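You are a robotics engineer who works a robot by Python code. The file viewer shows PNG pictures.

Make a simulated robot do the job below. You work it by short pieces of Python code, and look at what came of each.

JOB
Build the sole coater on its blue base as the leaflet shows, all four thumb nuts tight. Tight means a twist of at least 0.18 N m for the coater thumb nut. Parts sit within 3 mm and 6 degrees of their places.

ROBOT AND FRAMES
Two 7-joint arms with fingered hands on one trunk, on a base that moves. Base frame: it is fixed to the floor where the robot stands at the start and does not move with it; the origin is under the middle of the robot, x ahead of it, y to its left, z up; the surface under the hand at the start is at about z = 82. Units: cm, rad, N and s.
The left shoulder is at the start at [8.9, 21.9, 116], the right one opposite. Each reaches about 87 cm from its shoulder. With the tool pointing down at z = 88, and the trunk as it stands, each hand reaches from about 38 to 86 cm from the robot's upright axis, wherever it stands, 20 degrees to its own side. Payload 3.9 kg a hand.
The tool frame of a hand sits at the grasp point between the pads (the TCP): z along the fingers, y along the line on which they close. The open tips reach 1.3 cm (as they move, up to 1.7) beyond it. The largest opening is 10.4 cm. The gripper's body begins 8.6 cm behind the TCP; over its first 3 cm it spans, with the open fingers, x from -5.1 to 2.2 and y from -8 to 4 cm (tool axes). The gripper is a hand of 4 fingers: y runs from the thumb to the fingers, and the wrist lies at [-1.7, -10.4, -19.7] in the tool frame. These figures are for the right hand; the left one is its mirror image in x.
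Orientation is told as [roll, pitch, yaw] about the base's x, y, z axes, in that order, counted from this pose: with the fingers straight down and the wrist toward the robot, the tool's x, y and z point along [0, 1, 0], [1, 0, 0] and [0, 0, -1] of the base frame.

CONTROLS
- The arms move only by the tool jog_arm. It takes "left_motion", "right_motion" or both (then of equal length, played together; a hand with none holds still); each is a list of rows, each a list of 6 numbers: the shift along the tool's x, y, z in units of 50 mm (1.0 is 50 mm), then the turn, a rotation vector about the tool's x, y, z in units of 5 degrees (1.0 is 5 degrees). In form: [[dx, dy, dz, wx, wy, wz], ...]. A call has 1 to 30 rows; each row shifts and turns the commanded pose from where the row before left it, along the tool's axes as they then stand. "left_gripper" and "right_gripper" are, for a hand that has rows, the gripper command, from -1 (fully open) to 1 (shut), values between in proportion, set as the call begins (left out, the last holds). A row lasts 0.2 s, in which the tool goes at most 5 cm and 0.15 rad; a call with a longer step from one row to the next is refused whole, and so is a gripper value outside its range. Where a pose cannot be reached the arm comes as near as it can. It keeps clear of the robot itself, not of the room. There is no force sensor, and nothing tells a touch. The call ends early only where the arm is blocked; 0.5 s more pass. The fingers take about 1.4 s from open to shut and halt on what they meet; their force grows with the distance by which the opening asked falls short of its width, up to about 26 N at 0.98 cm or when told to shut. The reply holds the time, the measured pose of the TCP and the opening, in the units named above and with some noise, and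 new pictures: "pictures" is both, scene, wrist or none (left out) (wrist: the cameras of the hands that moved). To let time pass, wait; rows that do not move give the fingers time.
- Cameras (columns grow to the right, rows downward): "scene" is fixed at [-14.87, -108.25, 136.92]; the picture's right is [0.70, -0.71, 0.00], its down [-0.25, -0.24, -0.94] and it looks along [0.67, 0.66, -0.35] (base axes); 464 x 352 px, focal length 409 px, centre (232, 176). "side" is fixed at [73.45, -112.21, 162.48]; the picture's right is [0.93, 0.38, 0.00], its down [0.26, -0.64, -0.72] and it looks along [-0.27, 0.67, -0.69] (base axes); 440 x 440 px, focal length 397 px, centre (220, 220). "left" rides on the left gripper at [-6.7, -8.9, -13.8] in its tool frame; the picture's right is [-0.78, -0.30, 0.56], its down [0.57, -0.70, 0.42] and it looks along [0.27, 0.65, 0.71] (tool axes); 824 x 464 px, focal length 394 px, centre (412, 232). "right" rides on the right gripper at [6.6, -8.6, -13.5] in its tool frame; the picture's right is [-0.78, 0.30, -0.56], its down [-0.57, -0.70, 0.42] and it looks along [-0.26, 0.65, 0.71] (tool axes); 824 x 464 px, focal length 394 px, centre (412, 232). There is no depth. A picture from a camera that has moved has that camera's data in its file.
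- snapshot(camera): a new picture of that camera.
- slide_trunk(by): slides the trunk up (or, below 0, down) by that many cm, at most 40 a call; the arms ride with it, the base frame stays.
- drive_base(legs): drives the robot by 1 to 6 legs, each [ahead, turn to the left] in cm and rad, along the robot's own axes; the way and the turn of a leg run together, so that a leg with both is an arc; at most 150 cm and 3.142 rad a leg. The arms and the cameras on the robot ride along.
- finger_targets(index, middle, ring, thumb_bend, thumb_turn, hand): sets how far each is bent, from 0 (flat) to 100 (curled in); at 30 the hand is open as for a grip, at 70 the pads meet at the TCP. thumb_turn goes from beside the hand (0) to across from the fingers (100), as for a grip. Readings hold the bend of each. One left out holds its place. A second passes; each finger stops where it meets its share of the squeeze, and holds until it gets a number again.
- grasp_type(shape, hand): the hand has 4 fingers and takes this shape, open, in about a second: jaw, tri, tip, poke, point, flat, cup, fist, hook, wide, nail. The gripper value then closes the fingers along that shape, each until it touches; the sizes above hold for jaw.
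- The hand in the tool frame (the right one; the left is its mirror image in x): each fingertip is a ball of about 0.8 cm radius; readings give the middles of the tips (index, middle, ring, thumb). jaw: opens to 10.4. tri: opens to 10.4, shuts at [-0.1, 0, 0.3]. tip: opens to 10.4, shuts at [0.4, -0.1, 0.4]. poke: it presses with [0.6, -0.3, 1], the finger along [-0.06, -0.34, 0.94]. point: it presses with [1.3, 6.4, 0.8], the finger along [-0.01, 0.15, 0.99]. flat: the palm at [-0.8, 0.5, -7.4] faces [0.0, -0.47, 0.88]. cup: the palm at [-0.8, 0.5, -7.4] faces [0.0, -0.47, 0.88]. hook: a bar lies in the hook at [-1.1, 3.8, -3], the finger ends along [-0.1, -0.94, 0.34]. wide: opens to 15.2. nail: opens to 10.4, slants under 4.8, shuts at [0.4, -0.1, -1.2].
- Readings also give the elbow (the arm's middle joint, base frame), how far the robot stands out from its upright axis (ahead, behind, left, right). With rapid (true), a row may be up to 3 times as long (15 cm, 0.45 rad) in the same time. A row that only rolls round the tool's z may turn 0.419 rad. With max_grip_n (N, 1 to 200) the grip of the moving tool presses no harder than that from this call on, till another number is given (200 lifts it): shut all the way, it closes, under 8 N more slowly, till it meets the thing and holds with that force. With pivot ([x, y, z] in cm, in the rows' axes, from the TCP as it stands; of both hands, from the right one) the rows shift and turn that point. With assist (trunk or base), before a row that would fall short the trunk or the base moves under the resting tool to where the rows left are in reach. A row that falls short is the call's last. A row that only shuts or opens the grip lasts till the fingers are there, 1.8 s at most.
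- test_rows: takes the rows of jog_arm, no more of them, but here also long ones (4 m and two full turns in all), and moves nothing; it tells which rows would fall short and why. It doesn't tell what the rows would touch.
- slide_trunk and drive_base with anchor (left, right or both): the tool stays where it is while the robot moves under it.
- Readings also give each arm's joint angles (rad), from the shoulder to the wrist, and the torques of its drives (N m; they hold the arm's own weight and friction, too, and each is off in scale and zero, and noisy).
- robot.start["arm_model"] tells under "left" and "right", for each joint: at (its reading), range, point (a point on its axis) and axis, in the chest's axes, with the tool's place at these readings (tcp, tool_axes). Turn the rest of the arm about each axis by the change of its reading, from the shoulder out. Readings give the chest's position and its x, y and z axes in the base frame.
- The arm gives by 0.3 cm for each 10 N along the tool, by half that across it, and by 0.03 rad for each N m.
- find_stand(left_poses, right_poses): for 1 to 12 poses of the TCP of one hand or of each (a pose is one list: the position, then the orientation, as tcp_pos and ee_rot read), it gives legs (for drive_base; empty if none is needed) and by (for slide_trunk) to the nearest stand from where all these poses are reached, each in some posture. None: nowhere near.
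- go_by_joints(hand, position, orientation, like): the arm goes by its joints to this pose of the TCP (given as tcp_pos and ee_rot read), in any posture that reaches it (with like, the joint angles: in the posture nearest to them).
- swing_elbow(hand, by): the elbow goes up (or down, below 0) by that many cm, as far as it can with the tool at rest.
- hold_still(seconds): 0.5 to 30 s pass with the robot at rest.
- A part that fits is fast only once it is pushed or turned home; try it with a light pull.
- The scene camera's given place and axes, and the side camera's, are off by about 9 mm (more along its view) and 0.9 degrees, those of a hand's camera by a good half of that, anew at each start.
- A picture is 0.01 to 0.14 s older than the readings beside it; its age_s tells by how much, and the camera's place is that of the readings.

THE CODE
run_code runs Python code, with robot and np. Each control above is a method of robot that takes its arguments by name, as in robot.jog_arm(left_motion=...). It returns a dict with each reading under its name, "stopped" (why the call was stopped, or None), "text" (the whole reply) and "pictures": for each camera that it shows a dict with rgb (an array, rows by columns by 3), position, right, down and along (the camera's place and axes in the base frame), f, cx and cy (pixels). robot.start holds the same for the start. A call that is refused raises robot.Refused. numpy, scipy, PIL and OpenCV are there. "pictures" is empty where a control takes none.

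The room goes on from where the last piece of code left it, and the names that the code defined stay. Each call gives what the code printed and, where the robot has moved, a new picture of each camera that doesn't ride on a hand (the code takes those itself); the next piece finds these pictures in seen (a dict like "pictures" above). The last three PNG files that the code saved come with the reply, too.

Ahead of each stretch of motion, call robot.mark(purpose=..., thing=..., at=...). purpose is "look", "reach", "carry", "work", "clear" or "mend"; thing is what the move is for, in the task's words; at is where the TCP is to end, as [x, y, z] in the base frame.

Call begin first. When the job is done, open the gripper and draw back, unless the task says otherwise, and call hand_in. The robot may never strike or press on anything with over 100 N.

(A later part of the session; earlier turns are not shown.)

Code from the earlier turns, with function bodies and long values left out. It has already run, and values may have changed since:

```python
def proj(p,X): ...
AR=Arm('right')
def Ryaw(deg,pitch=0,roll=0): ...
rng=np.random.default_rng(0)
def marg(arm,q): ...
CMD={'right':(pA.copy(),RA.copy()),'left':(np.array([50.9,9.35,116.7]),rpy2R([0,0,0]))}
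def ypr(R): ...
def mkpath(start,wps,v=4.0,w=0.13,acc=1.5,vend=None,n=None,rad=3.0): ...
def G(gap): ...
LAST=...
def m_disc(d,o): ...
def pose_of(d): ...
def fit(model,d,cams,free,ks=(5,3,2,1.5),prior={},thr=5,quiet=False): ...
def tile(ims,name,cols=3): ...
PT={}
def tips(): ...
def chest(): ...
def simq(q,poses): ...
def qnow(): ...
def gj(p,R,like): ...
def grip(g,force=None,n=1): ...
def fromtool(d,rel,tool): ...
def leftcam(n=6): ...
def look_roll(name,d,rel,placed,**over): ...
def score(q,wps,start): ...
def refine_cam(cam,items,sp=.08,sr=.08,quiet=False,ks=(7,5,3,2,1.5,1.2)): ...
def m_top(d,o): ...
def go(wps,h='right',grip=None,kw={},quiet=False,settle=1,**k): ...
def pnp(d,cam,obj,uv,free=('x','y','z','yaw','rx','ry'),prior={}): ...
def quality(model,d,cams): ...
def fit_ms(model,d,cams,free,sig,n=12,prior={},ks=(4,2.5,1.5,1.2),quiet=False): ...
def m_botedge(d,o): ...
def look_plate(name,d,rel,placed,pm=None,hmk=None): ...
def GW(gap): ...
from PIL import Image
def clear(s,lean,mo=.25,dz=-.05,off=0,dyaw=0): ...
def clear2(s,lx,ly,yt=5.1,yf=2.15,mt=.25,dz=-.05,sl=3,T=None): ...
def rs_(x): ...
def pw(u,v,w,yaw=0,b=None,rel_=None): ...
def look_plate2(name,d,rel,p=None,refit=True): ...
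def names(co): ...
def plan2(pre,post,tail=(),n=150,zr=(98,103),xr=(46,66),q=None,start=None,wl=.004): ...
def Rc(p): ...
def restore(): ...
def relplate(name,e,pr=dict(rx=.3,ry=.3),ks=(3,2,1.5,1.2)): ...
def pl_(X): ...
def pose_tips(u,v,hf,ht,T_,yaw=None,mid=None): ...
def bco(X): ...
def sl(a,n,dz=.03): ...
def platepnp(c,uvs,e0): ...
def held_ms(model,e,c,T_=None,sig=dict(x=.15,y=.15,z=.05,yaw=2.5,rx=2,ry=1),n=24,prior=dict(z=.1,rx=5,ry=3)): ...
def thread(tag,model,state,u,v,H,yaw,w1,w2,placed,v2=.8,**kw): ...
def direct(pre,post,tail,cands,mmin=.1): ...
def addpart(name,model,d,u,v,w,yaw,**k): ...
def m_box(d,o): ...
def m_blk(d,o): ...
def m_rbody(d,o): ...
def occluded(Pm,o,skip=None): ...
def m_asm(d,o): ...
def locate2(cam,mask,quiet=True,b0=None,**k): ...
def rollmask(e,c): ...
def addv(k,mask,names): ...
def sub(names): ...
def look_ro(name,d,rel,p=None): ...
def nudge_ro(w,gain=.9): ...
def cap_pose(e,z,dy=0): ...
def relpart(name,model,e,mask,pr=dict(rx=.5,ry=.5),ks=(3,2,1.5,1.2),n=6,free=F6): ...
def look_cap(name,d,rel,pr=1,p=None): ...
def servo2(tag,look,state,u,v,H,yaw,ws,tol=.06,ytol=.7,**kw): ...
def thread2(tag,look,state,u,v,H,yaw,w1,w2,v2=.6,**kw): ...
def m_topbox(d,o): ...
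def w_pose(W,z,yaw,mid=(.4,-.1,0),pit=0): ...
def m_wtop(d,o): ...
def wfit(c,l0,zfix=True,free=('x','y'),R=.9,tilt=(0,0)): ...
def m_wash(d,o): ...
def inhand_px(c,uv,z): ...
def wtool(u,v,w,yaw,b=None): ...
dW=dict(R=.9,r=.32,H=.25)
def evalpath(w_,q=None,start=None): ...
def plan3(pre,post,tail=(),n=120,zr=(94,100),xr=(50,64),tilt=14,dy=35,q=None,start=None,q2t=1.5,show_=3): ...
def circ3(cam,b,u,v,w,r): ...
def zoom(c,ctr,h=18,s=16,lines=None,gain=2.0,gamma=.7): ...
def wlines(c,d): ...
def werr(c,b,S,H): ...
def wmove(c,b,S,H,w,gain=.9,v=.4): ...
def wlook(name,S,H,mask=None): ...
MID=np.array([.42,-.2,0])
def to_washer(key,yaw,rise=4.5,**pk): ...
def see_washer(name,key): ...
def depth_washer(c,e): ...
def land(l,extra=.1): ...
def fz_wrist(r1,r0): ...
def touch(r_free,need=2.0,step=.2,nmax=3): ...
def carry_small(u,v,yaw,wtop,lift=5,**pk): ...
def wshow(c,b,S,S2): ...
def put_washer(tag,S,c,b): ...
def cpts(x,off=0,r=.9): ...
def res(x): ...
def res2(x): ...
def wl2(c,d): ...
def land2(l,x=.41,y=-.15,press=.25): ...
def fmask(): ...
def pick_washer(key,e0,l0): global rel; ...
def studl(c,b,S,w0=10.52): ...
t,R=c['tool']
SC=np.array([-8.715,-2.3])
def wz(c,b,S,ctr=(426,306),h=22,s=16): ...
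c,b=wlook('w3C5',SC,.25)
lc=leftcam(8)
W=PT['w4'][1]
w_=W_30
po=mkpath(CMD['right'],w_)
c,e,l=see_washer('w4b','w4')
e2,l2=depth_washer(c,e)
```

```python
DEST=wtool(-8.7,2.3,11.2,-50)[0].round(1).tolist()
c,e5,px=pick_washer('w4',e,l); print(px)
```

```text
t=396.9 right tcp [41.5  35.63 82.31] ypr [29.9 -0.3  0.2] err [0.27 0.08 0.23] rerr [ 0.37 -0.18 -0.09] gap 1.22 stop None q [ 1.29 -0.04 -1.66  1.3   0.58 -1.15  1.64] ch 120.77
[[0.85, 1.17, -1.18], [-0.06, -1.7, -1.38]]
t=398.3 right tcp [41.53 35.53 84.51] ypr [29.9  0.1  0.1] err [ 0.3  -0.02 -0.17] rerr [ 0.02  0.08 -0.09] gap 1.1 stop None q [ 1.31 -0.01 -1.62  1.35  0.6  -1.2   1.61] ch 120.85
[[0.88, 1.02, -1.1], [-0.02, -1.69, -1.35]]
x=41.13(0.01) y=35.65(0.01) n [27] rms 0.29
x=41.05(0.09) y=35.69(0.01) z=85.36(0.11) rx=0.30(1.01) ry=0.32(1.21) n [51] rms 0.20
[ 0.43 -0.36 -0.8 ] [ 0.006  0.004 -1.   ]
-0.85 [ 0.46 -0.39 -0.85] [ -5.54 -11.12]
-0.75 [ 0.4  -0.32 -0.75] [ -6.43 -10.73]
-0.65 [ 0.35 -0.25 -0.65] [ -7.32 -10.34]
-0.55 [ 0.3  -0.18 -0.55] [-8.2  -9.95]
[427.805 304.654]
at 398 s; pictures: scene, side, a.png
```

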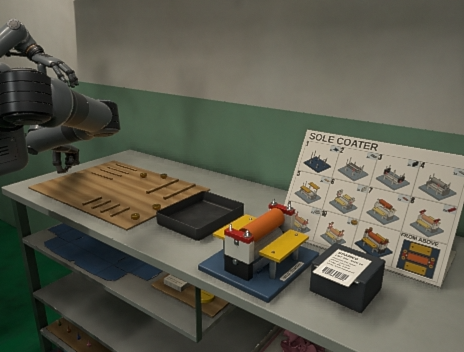

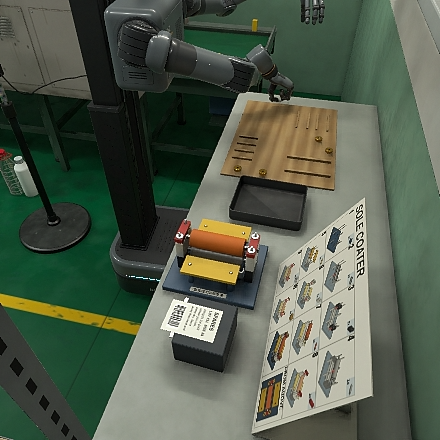

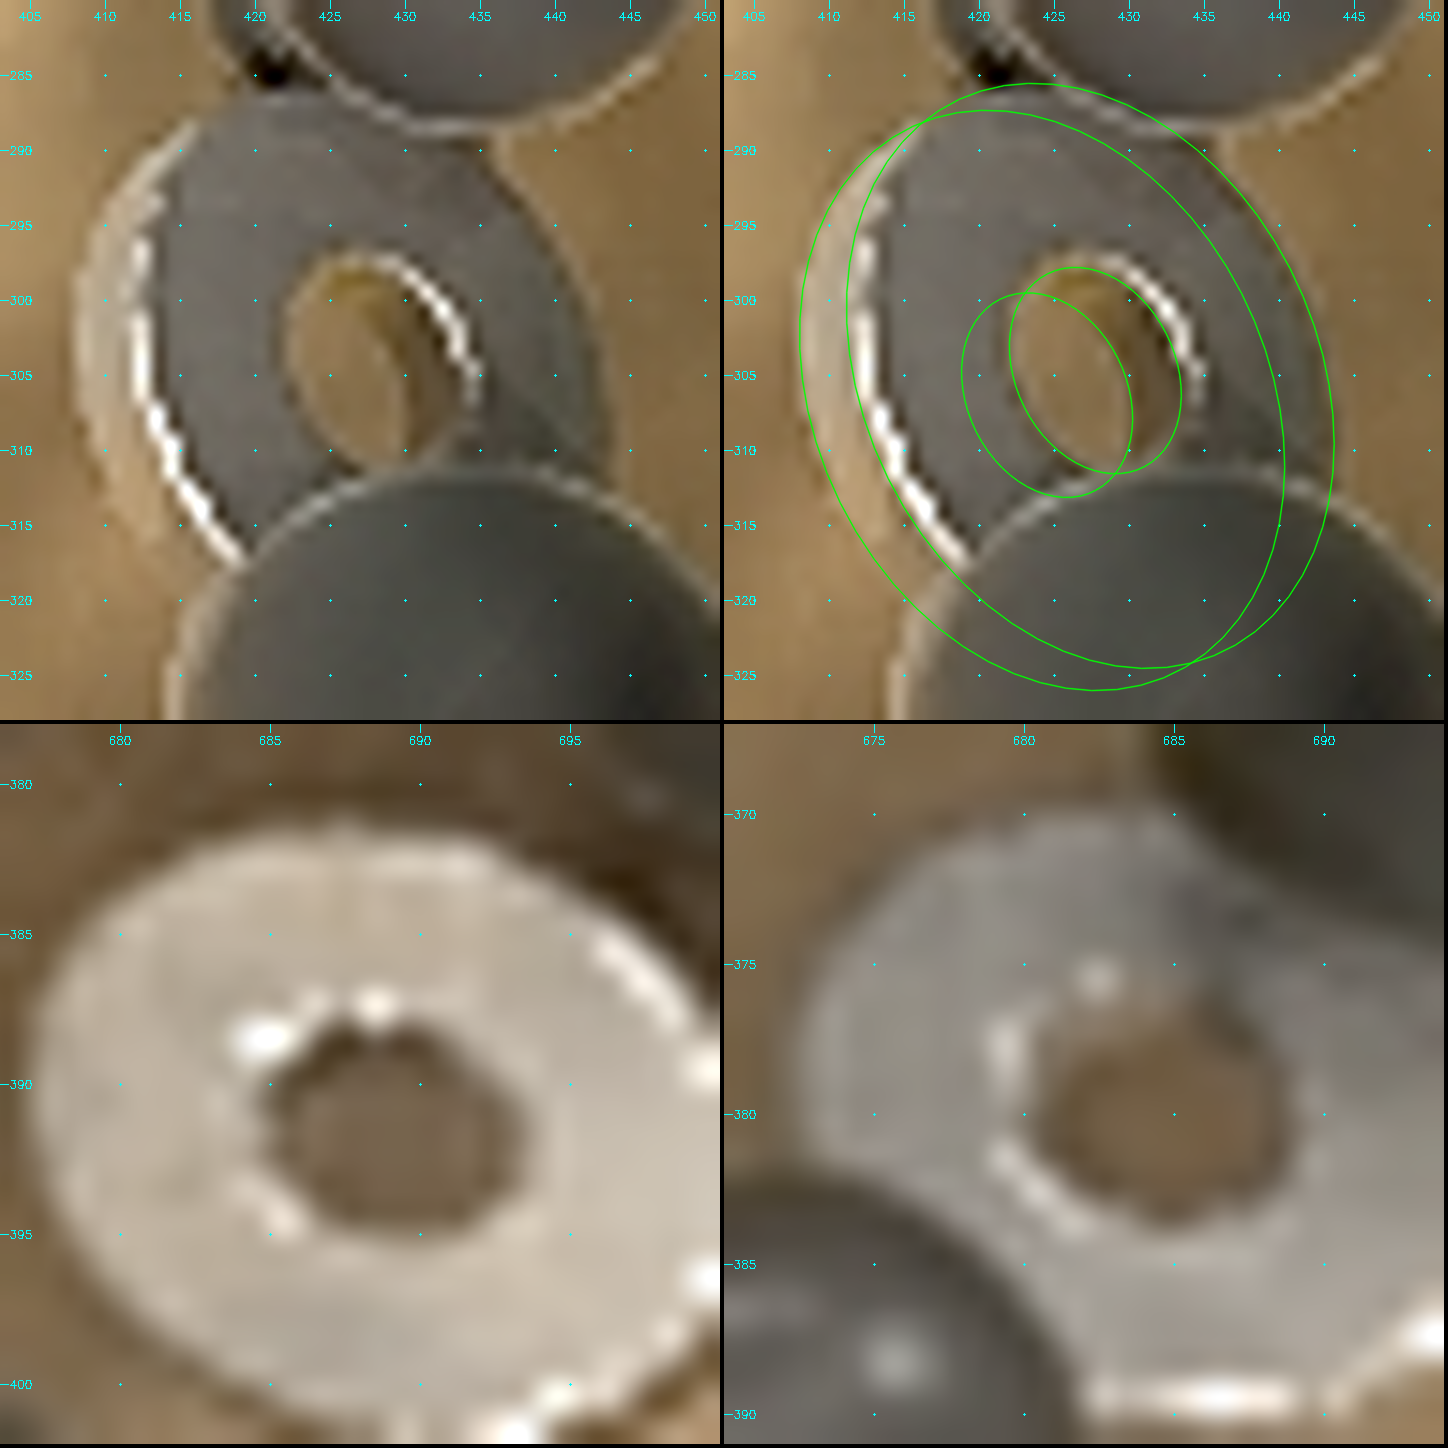

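```python
rel=(inhand_px(c,px,-.78),np.diag([1,-1,-1.])); rel_top=rel; print(rel[0])
SD=np.array([-8.705,2.3])
cc,Rcur=CMD['right']; end=wtool(*SD,13.15,-50); pre=[(cc+[0,0,4],Rcur,2.2)]; post=[(end[0]+[1.2,4,2.4],end[1]),end+(1.5,)]; tail=[wtool(*SD,11,-50)]
w_=plan3(pre,post,tail,n=120,xr=(44,60),zr=(95,101))
m,E,q2,q6,qe,n_=evalpath(w_+tail); print(m,E,q2,q6)
po=mkpath(CMD['right'],w_,v=3.7); print([p_[0].round(1).tolist() for p_ in po[-12:]])
assert m>.1 and E<.005 and q2<1.8
go(w_,v=3.7); print(tips()[[0,3]].tolist())
c,b=wlook('w4D0',SD,.25); c['mask']=fmask(); t,R=c['tool']
e=fit(m_wash,dict(fromtool(dW,rel,c['tool']),R=.907),[c],['x','y'],ks=(2,1.5,1.2,1.0)); print(proj(c,pose_of(e)[0]),R.T@(pose_of(e)[0]-t))
e5=fit(m_wash,dict(e,rx=0,ry=0,yaw=0),[c],['x','y','z','rx','ry'],ks=(1.5,1.2,1.0),prior=dict(z=.05,rx=10,ry=10)); print((R.T@(pose_of(e5)[0]-t)).round(2),(R.T@pose_of(e5)[1][:,2]).round(3),proj(c,pose_of(e5)[0]))
tile([zoom(c,(418,308),30,12,gain=1.8),zoom(c,(418,308),30,12,lines=wl2(c,e5)+studl(c,b,SD),gain=1.8)],'a.png')
```

```text
[ 0.419 -0.341 -0.78 ]
via [46.6  0.6 95.   0.8  1.5 -0.6] marg 0.03 q2 1.05 q6 -1.23 [ 0.04  0.05  0.9   2.25 -0.12 -1.67  0.15] 29
0.029999999999999805 0.00017428741814501896 1.0467120731349535 -1.2261467183125576
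[[45.9, -21.6, 95.5], [45.3, -25.2, 95.9], [44.7, -28.8, 96.3], [44.1, -32.4, 96.7], [43.5, -36.1, 97.1], [43.0, -39.7, 97.5], [42.4, -43.3, 97.9], [41.9, -46.5, 98.2], [41.5, -48.2, 97.9], [41.1, -49.5, 97.3], [40.8, -50.7, 96.6], [40.5, -51.7, 95.9]]
Traceback (most recent call last):
  File "code244", line 7, in <module>
    assert m>.1 and E<.005 and q2<1.8
           ^^^^^^^^^^^^^^^^^^^^^^^^^^
AssertionError
at 398 s; pictures: none, as the robot has not moved
```

```python
def qtrace(w_,q=None,start=None,step=3):
    po=mkpath(CMD['right'] if start is None else start,w_,v=4,w=.13); Q,E=simq(qnow() if q is None else q,po)
    for p_,q_ in list(zip(po,Q))[::step]+[(po[-1],Q[-1])]: print(p_[0].round(0),ypr(p_[1]).round(0),q_.round(2),round(marg(AR,q_),2))
qtrace(w_+tail)
print(robot.start['arm_model']['right'] if False else [j['range'] for j in robot.start['arm_model']['right']['joints']] if 'joints' in robot.start['arm_model']['right'] else robot.start['arm_model']['right'])
w2_=plan3(pre,post,tail,n=240,xr=(50,68),zr=(94,106),tilt=20)
qtrace(w2_+tail)
```

```text
[41. 36. 86.] [30.  0.  0.] [ 1.33  0.   -1.6   1.39  0.62 -1.23  1.61] 0.4
[42. 29. 89.] [24.  0. -0.] [ 1.31  0.21 -1.55  1.69  0.61 -1.39  1.7 ] 0.61
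[43. 18. 91.] [13.  1. -0.] [ 1.22  0.54 -1.53  2.07  0.56 -1.56  1.85] 0.44
[44.  6. 92.] [ 2.  1. -0.] [ 1.13  0.88 -1.5   2.36  0.54 -1.64  1.94] 0.15
[45. -6. 94.] [-9.  1. -0.] [ 0.33  0.87 -0.83  2.48  0.2  -1.86  1.49] 0.03
[ 46. -17.  95.] [-20.   1.  -1.] [-0.09  0.4  -0.3   2.48 -0.15 -1.89  0.88] 0.03
[ 45. -29.  96.] [-32.   1.  -0.] [-0.04 -0.2   0.19  2.48 -0.49 -1.79  0.24] 0.03
[ 43. -41.  98.] [-43.   0.  -0.] [ 0.06 -0.05  0.59  2.43 -0.3  -1.83  0.2 ] 0.08
[ 41. -49.  98.] [-50.   0.   0.] [ 0.1   0.08  0.82  2.32 -0.19 -1.81  0.18] 0.19
[ 40. -52.  95.] [-50.   0.   0.] [ 0.06  0.08  0.9   2.26 -0.11 -1.72  0.15] 0.26
[ 40. -52.  94.] [-50.   0.   0.] [ 0.04  0.05  0.9   2.25 -0.12 -1.67  0.15] 0.27
{'at': [-0.02513, 1.74376, 0.4208, 1.83626, -1.49889, 1.2877, -2.80265], 'range': [[-1.15192, 2.96706], [-0.40143, 2.56563], [-2.56563, 2.56563], [0.03491, 2.51327], [-2.86234, 2.86234], [-2.00713, 2.00713], [-3.00197, 3.00197]], 'point': [[6.98, -15.34, 0.01], [6.93, -22.29, 0.01], [6.9, -30.84, 1.5], [9.59, -50.59, 6.12], [20.02, -49.88, 10.43], [39.03, -36.67, 16.66], [42.34, -36.67, 12.27]], 'axis': [[0.0, -0.9553, 0.2956], [-0.9997, 0.0074, 0.0239], [-0.0032, -0.9851, 0.1722], [-0.3858, 0.1601, 0.9086], [0.8911, 0.3198, 0.322], [-0.2661, 0.943, -0.2001], [0.6018, 0.0003, -0.7986]], 'slides': [False, False, False, False, False, False, False], 'tcp': [49.48, -34.98, -3.0], 'tool_axes': [[-0.0005, 1.0, 0.0], [1.0, 0.0005, 0.0], [0.0, 0.0, -1.0]]}
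via [50.   0.5 94.   0.   0.   0. ] marg 0.03 q2 1.28 q6 -1.23 [-0.02  0.08  0.86  2.25 -0.08 -1.67  0.21] 29
[41. 36. 86.] [30.  0.  0.] [ 1.33  0.   -1.6   1.39  0.62 -1.23  1.61] 0.4
[43. 29. 89.] [24.  0.  0.] [ 1.31  0.22 -1.55  1.68  0.61 -1.38  1.69] 0.62
[45. 18. 91.] [13.  0.  0.] [ 1.23  0.55 -1.52  2.03  0.57 -1.53  1.82] 0.48
[47.  6. 92.] [2. 0. 0.] [ 1.14  0.9  -1.48  2.29  0.55 -1.58  1.9 ] 0.22
[50. -6. 94.] [-9.  0.  0.] [ 1.05  1.28 -1.42  2.45  0.58 -1.51  1.93] 0.06
[ 48. -17.  95.] [-21.   0.   0.] [-0.05  0.62 -0.34  2.48 -0.   -1.86  1.09] 0.03
[ 45. -29.  96.] [-32.   0.   0.] [-0.1  -0.03  0.13  2.48 -0.37 -1.81  0.41] 0.03
[ 43. -41.  98.] [-43.   0.   0.] [ 0.01  0.    0.55  2.44 -0.26 -1.84  0.27] 0.08
[ 41. -48.  98.] [-50.   0.   0.] [ 0.04  0.12  0.78  2.33 -0.14 -1.82  0.24] 0.18
[ 40. -52.  95.] [-50.   0.   0.] [ 0.    0.11  0.87  2.26 -0.07 -1.72  0.2 ] 0.25
[ 40. -52.  94.] [-50.   0.   0.] [-0.02  0.08  0.86  2.25 -0.08 -1.67  0.21] 0.26
at 398 s; pictures: none, as the robot has not moved
```

```python
def plan4(pre,post,tail=(),n=200,xr=(48,66),zr=(92,104),tilt=20,dy=40,q=None,start=None,q2t=1.5,fr=((.2,.45),(.55,.8)),x0=None):
    q=qnow() if q is None else q; start=CMD['right'] if start is None else start
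    a=pre[-1] if pre else start; b_=post[0]; ya,yb=ypr(a[1])[0],ypr(b_[1])[0]
    lo=np.array([[xr[0],f[0],zr[0],-dy,-tilt,-tilt] for f in fr]).ravel(); hi=np.array([[xr[1],f[1],zr[1],dy,tilt,tilt] for f in fr]).ravel()
    def mk(X): return [(np.array([x[0],a[0][1]+(b_[0][1]-a[0][1])*x[1],x[2]]),Ryaw(ya+(yb-ya)*x[1]+x[3],x[4],x[5])) for x in X.reshape(-1,6)]
    def ev(x):
        w_=list(pre)+mk(x)+list(post)+list(tail); m,E,q2,q6,qe,n_=evalpath(w_,q,start); P=np.array([start[0]]+[y[0] for y in w_]); L=np.linalg.norm(np.diff(P,axis=0),axis=1).sum()
        return min(m,.15)-20*E-.5*max(0,q2-q2t)-.5*max(0,q6+.5)-.004*L-.003*n_-.0004*np.abs(x.reshape(-1,6)[:,3:]).sum(),m,q2,q6,qe,n_
    X=[rng.uniform(lo,hi) for i in range(n//3)]; out=sorted([(ev(x),i,x) for i,x in enumerate(X)],key=lambda o:-o[0][0]); best=out[0]
    for i in range(n-n//3):
        x=np.clip(best[2]+rng.normal(size=len(lo))*(hi-lo)*.15*(rng.random(len(lo))<.5),lo,hi); r=ev(x)
        if r[0]>best[0][0]: best=(r,0,x)
    r,_,x=best; print('via',x.round(1),'marg %.2f q2 %.2f q6 %.2f'%r[1:4],r[4].round(2),r[5])
    return list(pre)+mk(x)+list(post)
import time; t0=time.time()
qtrace(pre+[(np.array([57,-15,95.]),Ryaw(-15))]+post+tail)
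w2_=plan4(pre,post,tail,n=300); qtrace(w2_+tail); print(time.time()-t0)
```

```text
[41. 36. 86.] [30.  0.  0.] [ 1.33  0.   -1.6   1.39  0.62 -1.23  1.61] 0.4
[43. 29. 89.] [25.  0.  0.] [ 1.32  0.22 -1.55  1.67  0.61 -1.36  1.67] 0.62
[47. 18. 91.] [14.  0.  0.] [ 1.24  0.56 -1.52  1.99  0.57 -1.47  1.77] 0.52
[50.  7. 92.] [4. 0. 0.] [ 1.16  0.9  -1.48  2.21  0.57 -1.48  1.81] 0.31
[54. -5. 94.] [-6.  0.  0.] [ 1.08  1.24 -1.42  2.32  0.61 -1.4   1.81] 0.19
[ 56. -16.  95.] [-16.   0.   0.] [ 1.02  1.55 -1.37  2.35  0.68 -1.27  1.8 ] 0.16
[ 52. -27.  96.] [-27.   0.   0.] [-0.03  2.01 -0.41  2.48  0.76 -1.08  1.94] 0.03
[ 46. -37.  97.] [-39.   0.   0.] [ 0.05  2.54 -0.84  2.48  0.68 -0.55  2.27] 0.03
[ 42. -47.  98.] [-49.   0.   0.] [ 0.66  2.54 -1.5   2.48  0.74 -0.65  1.96] 0.03
[ 41. -51.  96.] [-50.   0.   0.] [ 0.8   2.54 -1.73  2.42  0.61 -0.61  1.93] 0.03
[ 40. -52.  94.] [-50.   0.   0.] [ 0.83  2.47 -1.83  2.37  0.48 -0.6   2.02] 0.1
via [48.5  0.4 92.8  1.7 -2.5  4.5 48.   0.7 93.9 -2.7 -2.7  4.5] marg 0.03 q2 1.21 q6 -1.23 [-0.06  0.11  0.84  2.26 -0.05 -1.67  0.25] 29
[41. 36. 86.] [30.  0.  0.] [ 1.33  0.   -1.6   1.39  0.62 -1.23  1.61] 0.4
[42. 29. 89.] [24. -1.  1.] [ 1.31  0.22 -1.55  1.69  0.59 -1.37  1.7 ] 0.63
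[45. 18. 91.] [14. -2.  2.] [ 1.21  0.57 -1.54  2.06  0.5  -1.5   1.85] 0.45
[47.  6. 92.] [ 3. -2.  3.] [ 1.11  0.94 -1.52  2.33  0.44 -1.52  1.94] 0.19
[48. -6. 93.] [-9. -3.  4.] [ 0.59  1.19 -1.09  2.48  0.32 -1.57  1.8 ] 0.03
[ 48. -18.  94.] [-23.  -3.   5.] [-0.15  0.6  -0.33  2.48 -0.08 -1.72  1.15] 0.03
[ 46. -29.  95.] [-34.  -2.   3.] [-0.14 -0.1   0.15  2.48 -0.39 -1.71  0.42] 0.03
[ 43. -41.  97.] [-44.  -0.   1.] [-0.03  0.02  0.54  2.44 -0.22 -1.81  0.33] 0.07
[ 41. -49.  98.] [-50.   0.   0.] [-0.    0.14  0.76  2.33 -0.11 -1.82  0.29] 0.18
[ 40. -52.  95.] [-50.   0.   0.] [-0.04  0.13  0.84  2.27 -0.04 -1.71  0.25] 0.25
[ 40. -52.  94.] [-50.   0.   0.] [-0.06  0.11  0.84  2.26 -0.05 -1.67  0.25] 0.26
25.695160150527954
at 398 s; pictures: none, as the robot has not moved
```

```python
ch,Rh=chest()
def ikw(p,R,q): return AR.ik(Rh.T@(np.array(p)-ch),Rh.T@R,np.array(q,float),80)
qa=simq(qnow(),mkpath(CMD['right'],[(cc+[0,0,7],Rcur)]))[0][-1]
tgt=(end[0]+[0.6,1.5,3.2],end[1])
for like in([-0.85,0.9,0.68,2.33,0.6,-1.35,1.1],[-0.5,0.4,0.7,2.33,0.3,-1.6,.6]):
    qb,er=ikw(*tgt,like); print(qb.round(2),er,marg(AR,qb))
    for s in np.linspace(0,1,11):
        t_,R_=AR.fk(qa+(qb-qa)*s); print((ch+Rh@t_).round(0),ypr(Rh@R_).round(0))
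```

```text
[-0.87  0.89  0.74  2.39  0.63 -1.46  1.15] 2.230007849837776e-05 0.12252933724576165
[41. 36. 92.] [30. -0.  0.]
[42. 34. 93.] [25.  9. 13.]
[45. 30. 93.] [19. 16. 25.]
[50. 23. 93.] [12. 22. 33.]
[54. 14. 91.] [ 2. 26. 37.]
[57.  2. 88.] [-9. 28. 37.]
[ 57. -11.  86.] [-22.  28.  33.]
[ 54. -24.  86.] [-34.  25.  26.]
[ 50. -36.  88.] [-44.  18.  18.]
[ 45. -45.  93.] [-49.   9.  10.]
[ 41. -50.  99.] [-50.  -0.   0.]
[-0.38  0.5   0.7   2.36  0.31 -1.76  0.71] 2.762118632747715e-07 0.15079268797551615
[41. 36. 92.] [30. -0.  0.]
[41. 35. 95.] [29.  5. 10.]
[43. 33. 98.] [26.  8. 19.]
[ 48.  28. 100.] [21. 10. 27.]
[ 53.  21. 100.] [14. 11. 32.]
[58. 10. 99.] [ 4. 13. 33.]
[60. -2. 97.] [-7. 13. 32.]
[ 60. -15.  95.] [-18.  13.  27.]
[ 56. -28.  94.] [-30.  11.  20.]
[ 49. -40.  95.] [-41.   6.  10.]
[ 41. -50.  99.] [-50.  -0.  -0.]
at 398 s; pictures: none, as the robot has not moved
```

```python
def jpath(qa,qb,ss,dz=0):
    ch,Rh=chest(); out=[]
    for s in ss:
        t_,R_=AR.fk(qa+(qb-qa)*s); out.append((ch+Rh@t_+[0,0,dz*np.sin(np.pi*s)],Rh@R_))
    return out
for roll in(15,25,33):
    w2_=pre+[(np.array([52,14,96.]),Ryaw(8,5,roll)),(np.array([56,-14,97.]),Ryaw(-18,8,roll*.8))]+post
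    print(roll,evalpath(w2_+tail))
qtrace(w2_+tail)
```

```text
15 (np.float64(0.029999999999999805), np.float64(0.08623138491347068), np.float64(2.5356300000000003), np.float64(-0.4874885085500024), array([ 0.828,  2.47 , -1.826,  2.366,  0.482, -0.596,  2.02 ]), 31)
25 (np.float64(0.029999999999999805), np.float64(0.08112680516550261), np.float64(2.5356300000000003), np.float64(-0.400882892438505), array([ 0.828,  2.47 , -1.826,  2.366,  0.482, -0.596,  2.02 ]), 31)
33 (np.float64(0.029999999999999805), np.float64(0.07479895829373702), np.float64(2.5356300000000003), np.float64(-0.3456442398237428), array([ 0.828,  2.47 , -1.826,  2.366,  0.482, -0.596,  2.02 ]), 31)
[41. 36. 86.] [30.  0.  0.] [ 1.33  0.   -1.6   1.39  0.62 -1.23  1.61] 0.4
[44. 30. 90.] [25.  0.  8.] [ 1.28  0.27 -1.5   1.69  0.58 -1.25  1.7 ] 0.67
[49. 20. 94.] [14.  2. 23.] [ 1.09  0.7  -1.37  2.02  0.52 -1.12  1.84] 0.49
[53. 10. 96.] [ 4.  6. 32.] [ 0.92  1.07 -1.22  2.21  0.57 -0.97  1.92] 0.3
[54. -2. 97.] [-6.  7. 30.] [ 0.8   1.41 -1.14  2.35  0.63 -0.92  1.97] 0.16
[ 56. -13.  97.] [-17.   8.  27.] [ 0.71  1.74 -1.09  2.4   0.73 -0.78  2.01] 0.12
[ 52. -24.  97.] [-28.   7.  18.] [ 0.06  2.28 -0.61  2.48  0.72 -0.52  2.27] 0.03
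[ 47. -35.  98.] [-38.   5.  10.] [ 0.14  2.54 -0.95  2.48  0.54 -0.36  2.42] 0.03
[ 43. -45.  98.] [-48.   1.   2.] [ 0.54  2.54 -1.38  2.48  0.76 -0.58  2.01] 0.03
[ 41. -50.  97.] [-50.   0.   0.] [ 0.92  2.54 -1.77  2.45  0.67 -0.7   1.85] 0.03
[ 40. -52.  94.] [-50.   0.   0.] [ 0.83  2.47 -1.83  2.37  0.48 -0.6   2.02] 0.1
[ 40. -52.  94.] [-50.   0.   0.] [ 0.83  2.47 -1.83  2.37  0.48 -0.6   2.02] 0.1
at 398 s; pictures: none, as the robot has not moved
```

```python
mid=(np.array([44.5,-43.5,100.]),Ryaw(-48,3,4))
qb,er=ikw(*mid,[-0.45,0.55,0.55,2.36,0.3,-1.7,.8]); print(qb.round(2),marg(AR,qb))
print([(p_.round(0).tolist()) for p_,_ in jpath(qa,qb,np.linspace(0,1,11))])
post=[(end[0]+[.8,2,2.2],end[1]),end+(1.5,)]
r=evalpath(post+tail,qb,mid); print(r)
assert marg(AR,qb)>.06 and r[0]>.06
robot.mark(purpose='carry',thing='washer',at=DEST)
go([(cc+[0,0,7],Rcur,2.5)],settle=0)
gj(*mid,qb); print(tips()[[0,3]].tolist())
```

```text
[-0.31  0.58  0.56  2.41  0.36 -1.85  0.9 ] 0.10036130286886591
[[41.0, 36.0, 92.0], [41.0, 35.0, 94.0], [43.0, 32.0, 97.0], [47.0, 28.0, 99.0], [52.0, 21.0, 99.0], [56.0, 11.0, 99.0], [59.0, 0.0, 97.0], [58.0, -11.0, 96.0], [56.0, -23.0, 96.0], [51.0, -34.0, 97.0], [44.0, -43.0, 100.0]]
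(np.float64(0.10626550559110814), np.float64(9.202859541263534e-06), np.float64(0.5734952546294761), np.float64(-1.5511929443465007), array([-0.509,  0.466,  0.638,  2.298,  0.29 , -1.551,  0.746]), 7)
t=399.6 right tcp [41.35 35.54 91.5 ] ypr [29.9  0.1  0.1] err [ 0.12 -0.01 -0.18] rerr [ 0.02  0.08 -0.09] gap 1.1 stop None q [ 1.4   0.06 -1.51  1.49  0.69 -1.31  1.57] ch 120.61
t=403.5 right tcp [ 44.51 -43.48  99.99] ypr [-47.8   2.9   4.1] err [ 0.01  0.02 -0.01] rerr [-0.02 -0.18  0.15] gap 1.12 stop None q [-0.45  0.73  0.57  2.43  0.5  -1.76  1.04] ch 120.52
[[0.87, 1.14, -1.16], [-0.02, -1.69, -1.35]]
at 403 s; pictures: scene, side
```

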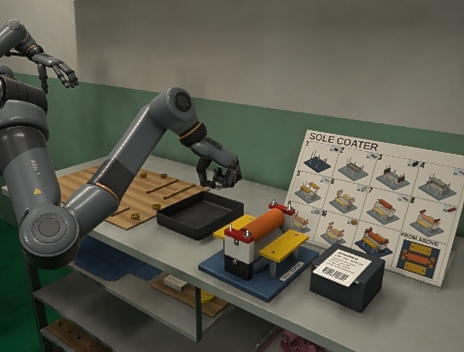

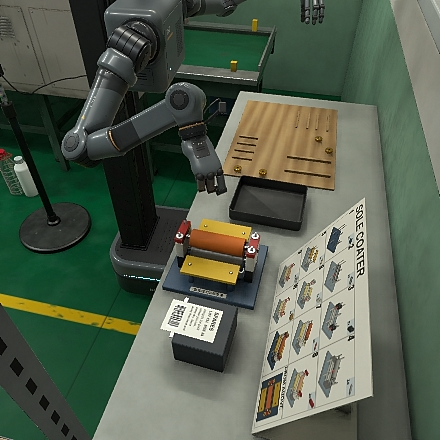

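```python
go(post,v=3.5); print(tips()[[0,3]].tolist())
c,b=wlook('w4D0',SD,.25); c['mask']=fmask(); t,R=c['tool']
e=fit(m_wash,dict(fromtool(dW,rel,c['tool']),R=.907),[c],['x','y'],ks=(2,1.5,1.2,1.0)); print(proj(c,pose_of(e)[0]),R.T@(pose_of(e)[0]-t))
e5=fit(m_wash,dict(e,rx=0,ry=0,yaw=0),[c],['x','y','z','rx','ry'],ks=(1.5,1.2,1.0),prior=dict(z=.05,rx=10,ry=10)); print((R.T@(pose_of(e5)[0]-t)).round(2),(R.T@pose_of(e5)[1][:,2]).round(3),proj(c,pose_of(e5)[0]))
tile([zoom(c,(418,308),30,12,gain=1.8),zoom(c,(418,308),30,12,lines=wl2(c,e5)+studl(c,b,SD),gain=1.8)],'a.png')
```

```text
t=405.2 right tcp [ 40.43 -51.72  95.87] ypr [-50.    0.2   0.1] err [-0.04 -0.   -0.08] rerr [ 0.21  0.1  -0.02] gap 1.12 stop None q [-0.62  0.61  0.67  2.33  0.42 -1.55  0.87] ch 120.52
[[0.87, 1.14, -1.16], [-0.02, -1.69, -1.35]]
x=49.46(0.00) y=-52.39(0.01) z=83.59(0.01) yaw=6.89(0.03) rx=-0.00(0.05) ry=0.06(0.03) n [189] rms 0.28
err [-0.065 -0.054 12.803] true-cmd [-0.059 -0.059 -0.098] [ 0.17  0.08 -0.01]
x=40.51(0.01) y=-51.22(0.01) n [59] rms 0.28
[427.787 304.173] [ 0.427 -0.32  -0.78 ]
x=40.51(0.01) y=-51.20(0.04) z=96.67(0.05) rx=-0.53(0.61) ry=-5.27(1.16) n [55] rms 0.25
[ 0.44 -0.34 -0.8 ] [-0.065 -0.07  -0.995] [427.703 304.37 ]
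at 405 s; pictures: scene, side, a.png
```

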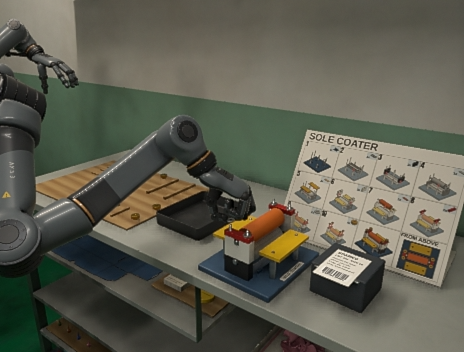

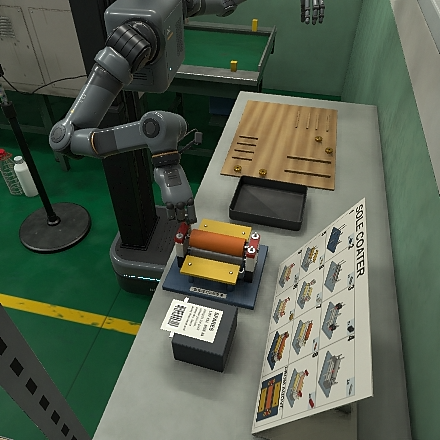

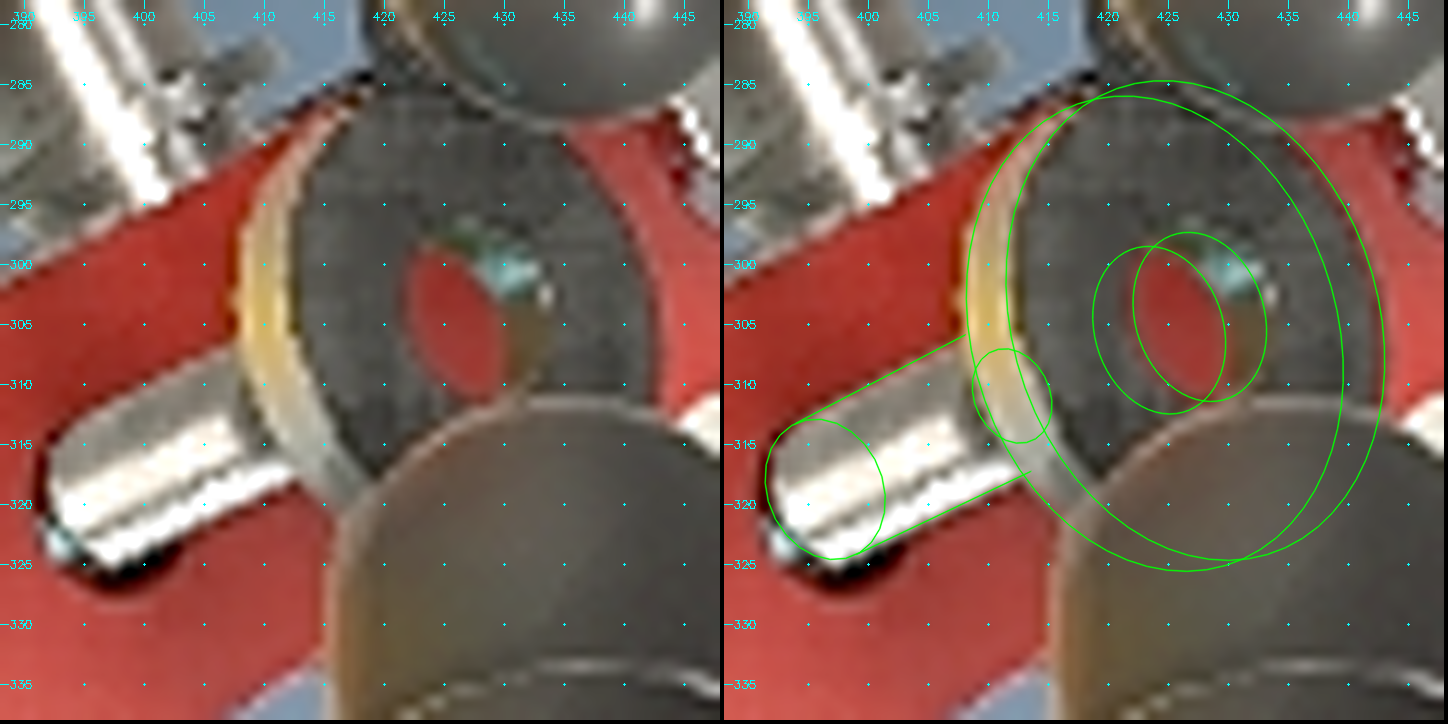

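```python
rel_top=(inhand_px(c,(427.7,304.3),-.78),R.T@pose_of(e5)[1]); rel=(rel_top[0]+np.array([.055,.06,0])*.25,np.diag([1,-1,-1.])); SD=np.array([-8.715,2.305])
print(werr(c,b,SD,.25))
wmove(c,b,SD,.25,12.15,gain=.9,v=.3); c,b=wlook('w4D1',SD,.25); print(tips()[[0,3]].tolist())
tile(wz(c,b,SD),'a.png')
```

```text
[-0.019 -0.068 12.803]
x=49.46(0.00) y=-52.34(0.01) z=83.73(0.01) yaw=6.88(0.03) rx=0.25(0.05) ry=0.02(0.04) n [160] rms 0.28
err [ 0.088 -0.032 12.104] true-cmd [ 0.034 -0.076 -0.142] [-0.13  0.05 -0.02]
[[0.87, 1.14, -1.16], [-0.02, -1.69, -1.35]]
at 406 s; pictures: scene, side, a.png
```

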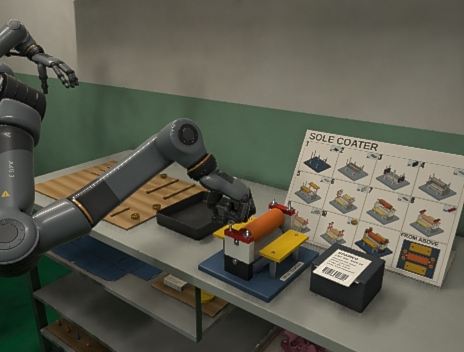

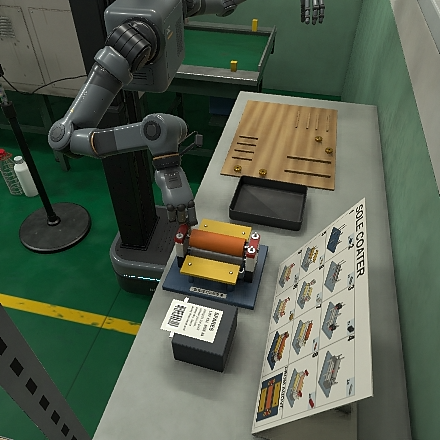

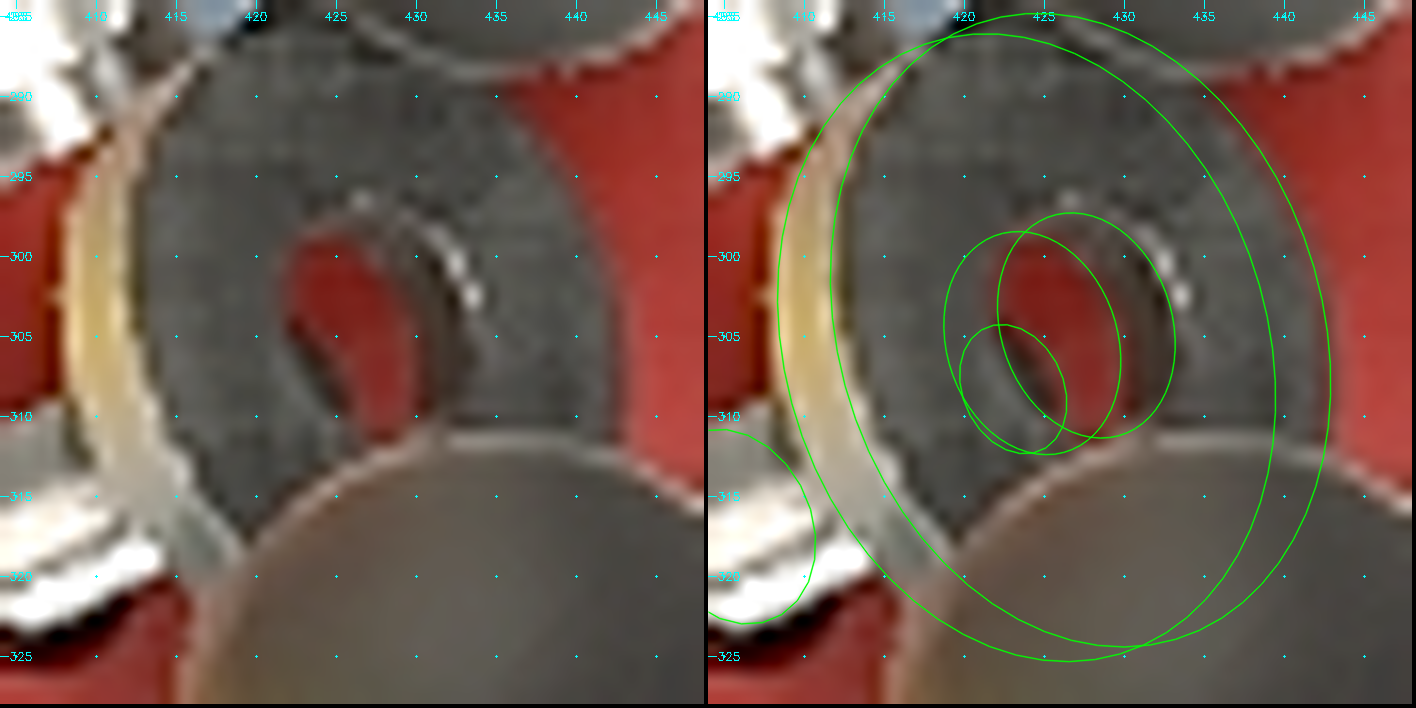

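```python
wmove(c,b,SD,.25,12.05,gain=.95,v=.15); c,b=wlook('w4D2',SD,.25); print(tips()[[0,3]].tolist())
tile(wz(c,b,SD),'a.png')
```

```text
x=49.38(0.00) y=-52.44(0.01) z=83.68(0.01) yaw=6.88(0.03) rx=0.24(0.05) ry=0.06(0.03) n [161] rms 0.25
err [-0.018 -0.023 12.07 ] true-cmd [ 0.014 -0.101 -0.122] [-0.17  0.05 -0.03]
[[0.77, 1.07, -1.06], [-0.02, -1.69, -1.35]]
at 407 s; pictures: scene, side, a.png
```

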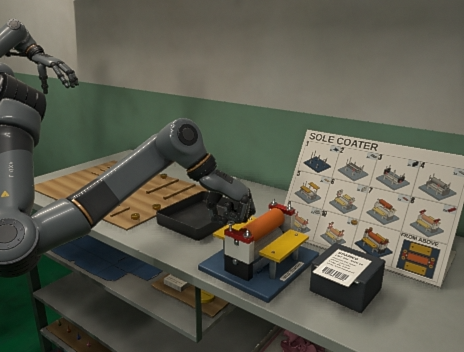

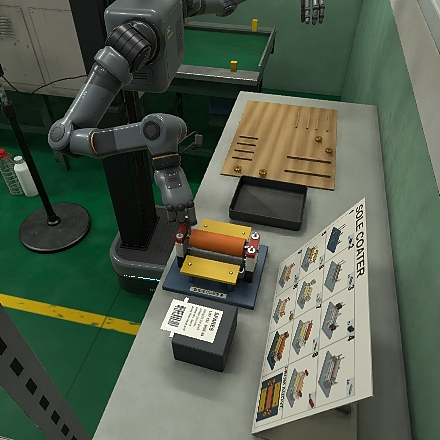

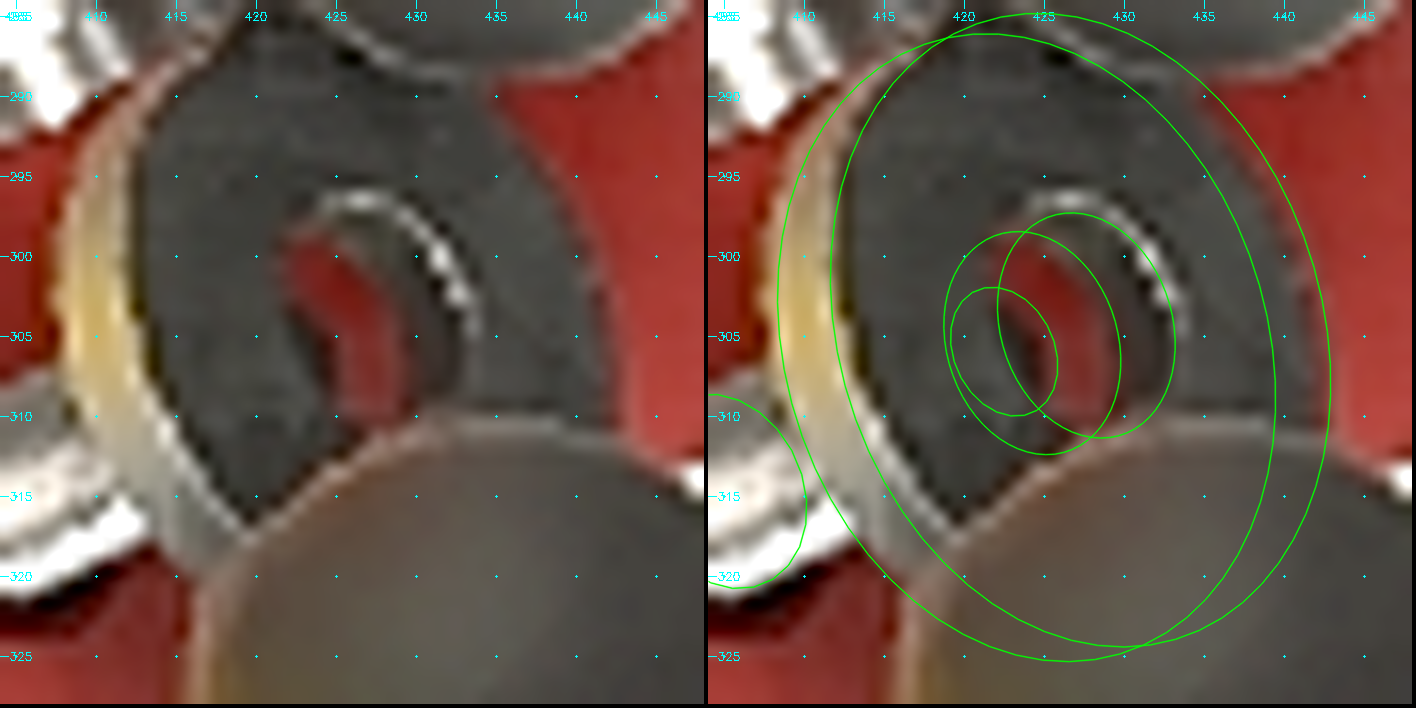

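```python
c['mask']=fmask(); t,R=c['tool']
e5=fit(m_wash,dict(fromtool(dW,rel_top,c['tool']),R=.907),[c],['x','y','z','rx','ry'],ks=(1.5,1.2,1.0),prior=dict(z=.05,rx=10,ry=10)); print((R.T@(pose_of(e5)[0]-t)).round(2),(R.T@pose_of(e5)[1][:,2]).round(3),proj(c,pose_of(e5)[0]))
tile([zoom(c,(426,306),22,16,lines=wl2(c,e5),gain=2.2),zoom(c,(380,330),60,6,lines=studl(c,b,SD),gain=1.5)],'a.png')
Image.fromarray(c['rgb']).save('b.png')
```

```text
x=40.45(0.01) y=-51.24(0.04) z=96.03(0.05) rx=2.65(0.62) ry=-0.96(1.14) n [53] rms 0.23
[ 0.45 -0.34 -0.79] [-0.044  0.022 -0.999] [427.449 304.211]
at 407 s; pictures: a.png, b.png
```

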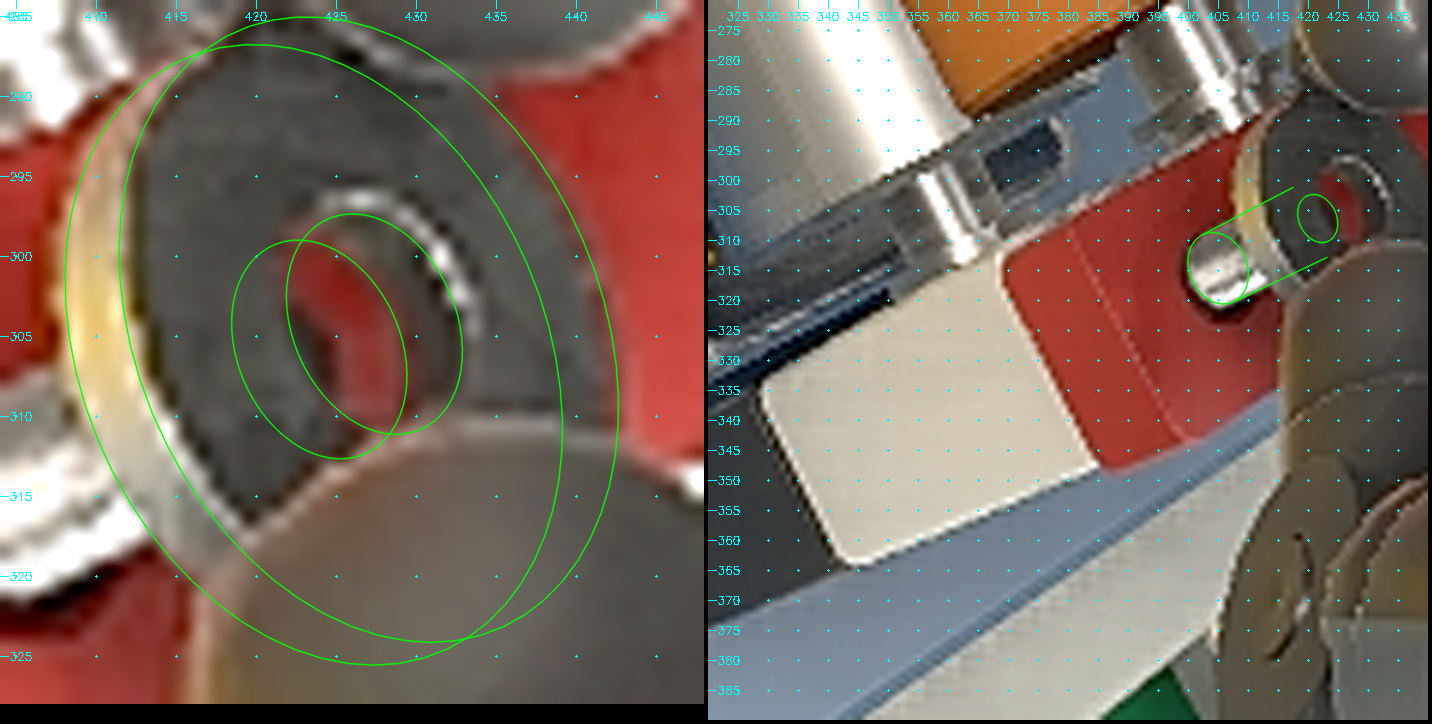

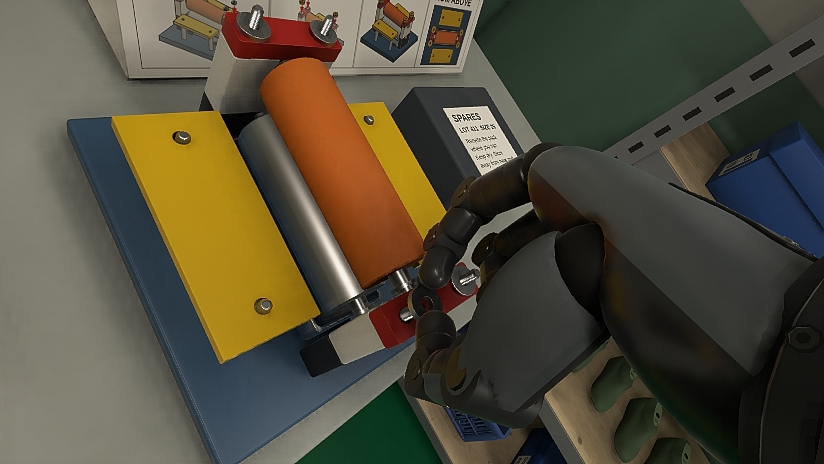

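```python
rel_top=(inhand_px(c,(427.4,304.2),-.78),R.T@pose_of(e5)[1])
wmove(c,b,SD,.25,11.72,gain=1.2,v=.15); c,b=wlook('w4D3',SD,.25); print(tips()[[0,3]].tolist())
tile(wz(c,b,SD),'a.png')
```

```text
x=49.48(0.00) y=-52.34(0.01) z=83.75(0.01) yaw=6.87(0.03) rx=0.27(0.05) ry=0.01(0.03) n [162] rms 0.26
err [ 0.024  0.048 11.71 ] true-cmd [ 0.03  -0.056 -0.131] [-0.16  0.05 -0.01]
[[0.77, 1.07, -1.06], [-0.02, -1.69, -1.35]]
at 408 s; pictures: scene, side, a.png
```

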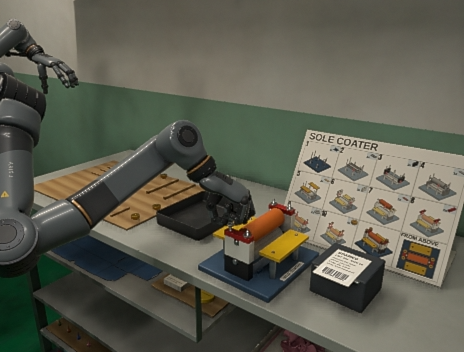

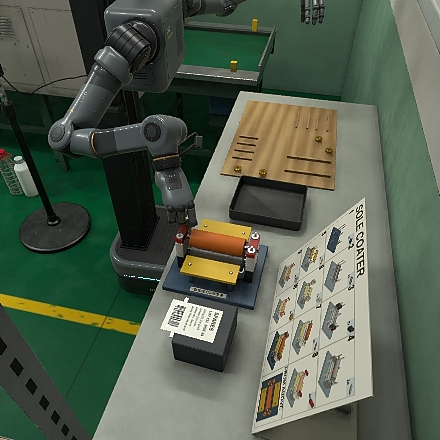

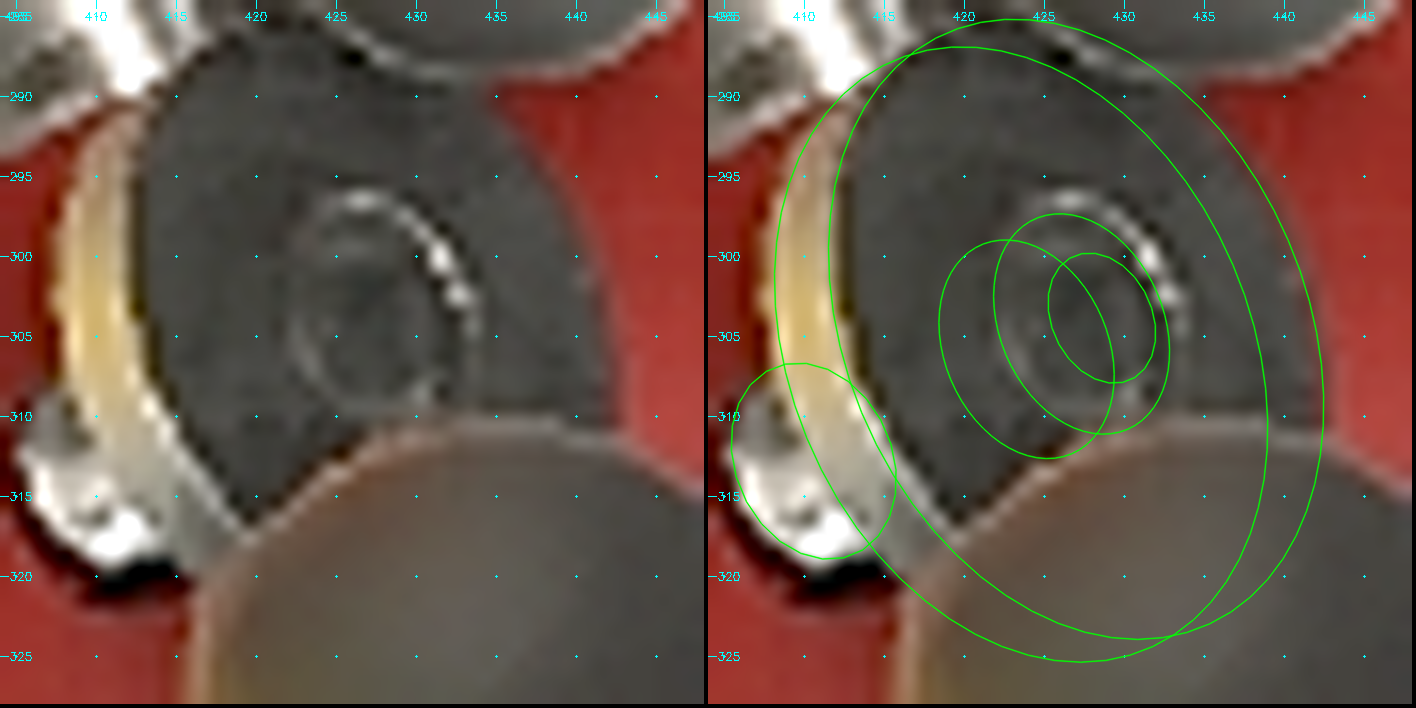

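```python
cc,Rcur=CMD['right']; tb,Rb=pose_of(b); d=Rb@[-.015,-.02,0]
go([(cc+d+[0,0,-.15],Rcur,.15),(cc+d+[0,0,-.6],Rcur,.22)],rad=.05); c,b=wlook('w4D4',SD,.25); print(tips()[[0,3]].tolist())
tile(wz(c,b,SD),'a.png')
```

```text
t=409.0 right tcp [ 40.31 -51.57  94.23] ypr [-50.    0.1   0. ] err [-0.09  0.05 -0.06] rerr [0.09 0.07 0.04] gap 0.99 stop None q [-0.64  0.6   0.63  2.32  0.39 -1.5   0.89] ch 120.79
x=49.49(0.00) y=-52.35(0.01) z=83.64(0.01) yaw=6.86(0.03) rx=0.25(0.05) ry=0.05(0.04) n [153] rms 0.27
err [-0.033  0.063 11.129] true-cmd [-0.016 -0.027 -0.113] [-0.16  0.01 -0.03]
[[0.77, 1.07, -1.06], [-0.12, -1.77, -1.33]]
at 409 s; pictures: scene, side, a.png
```

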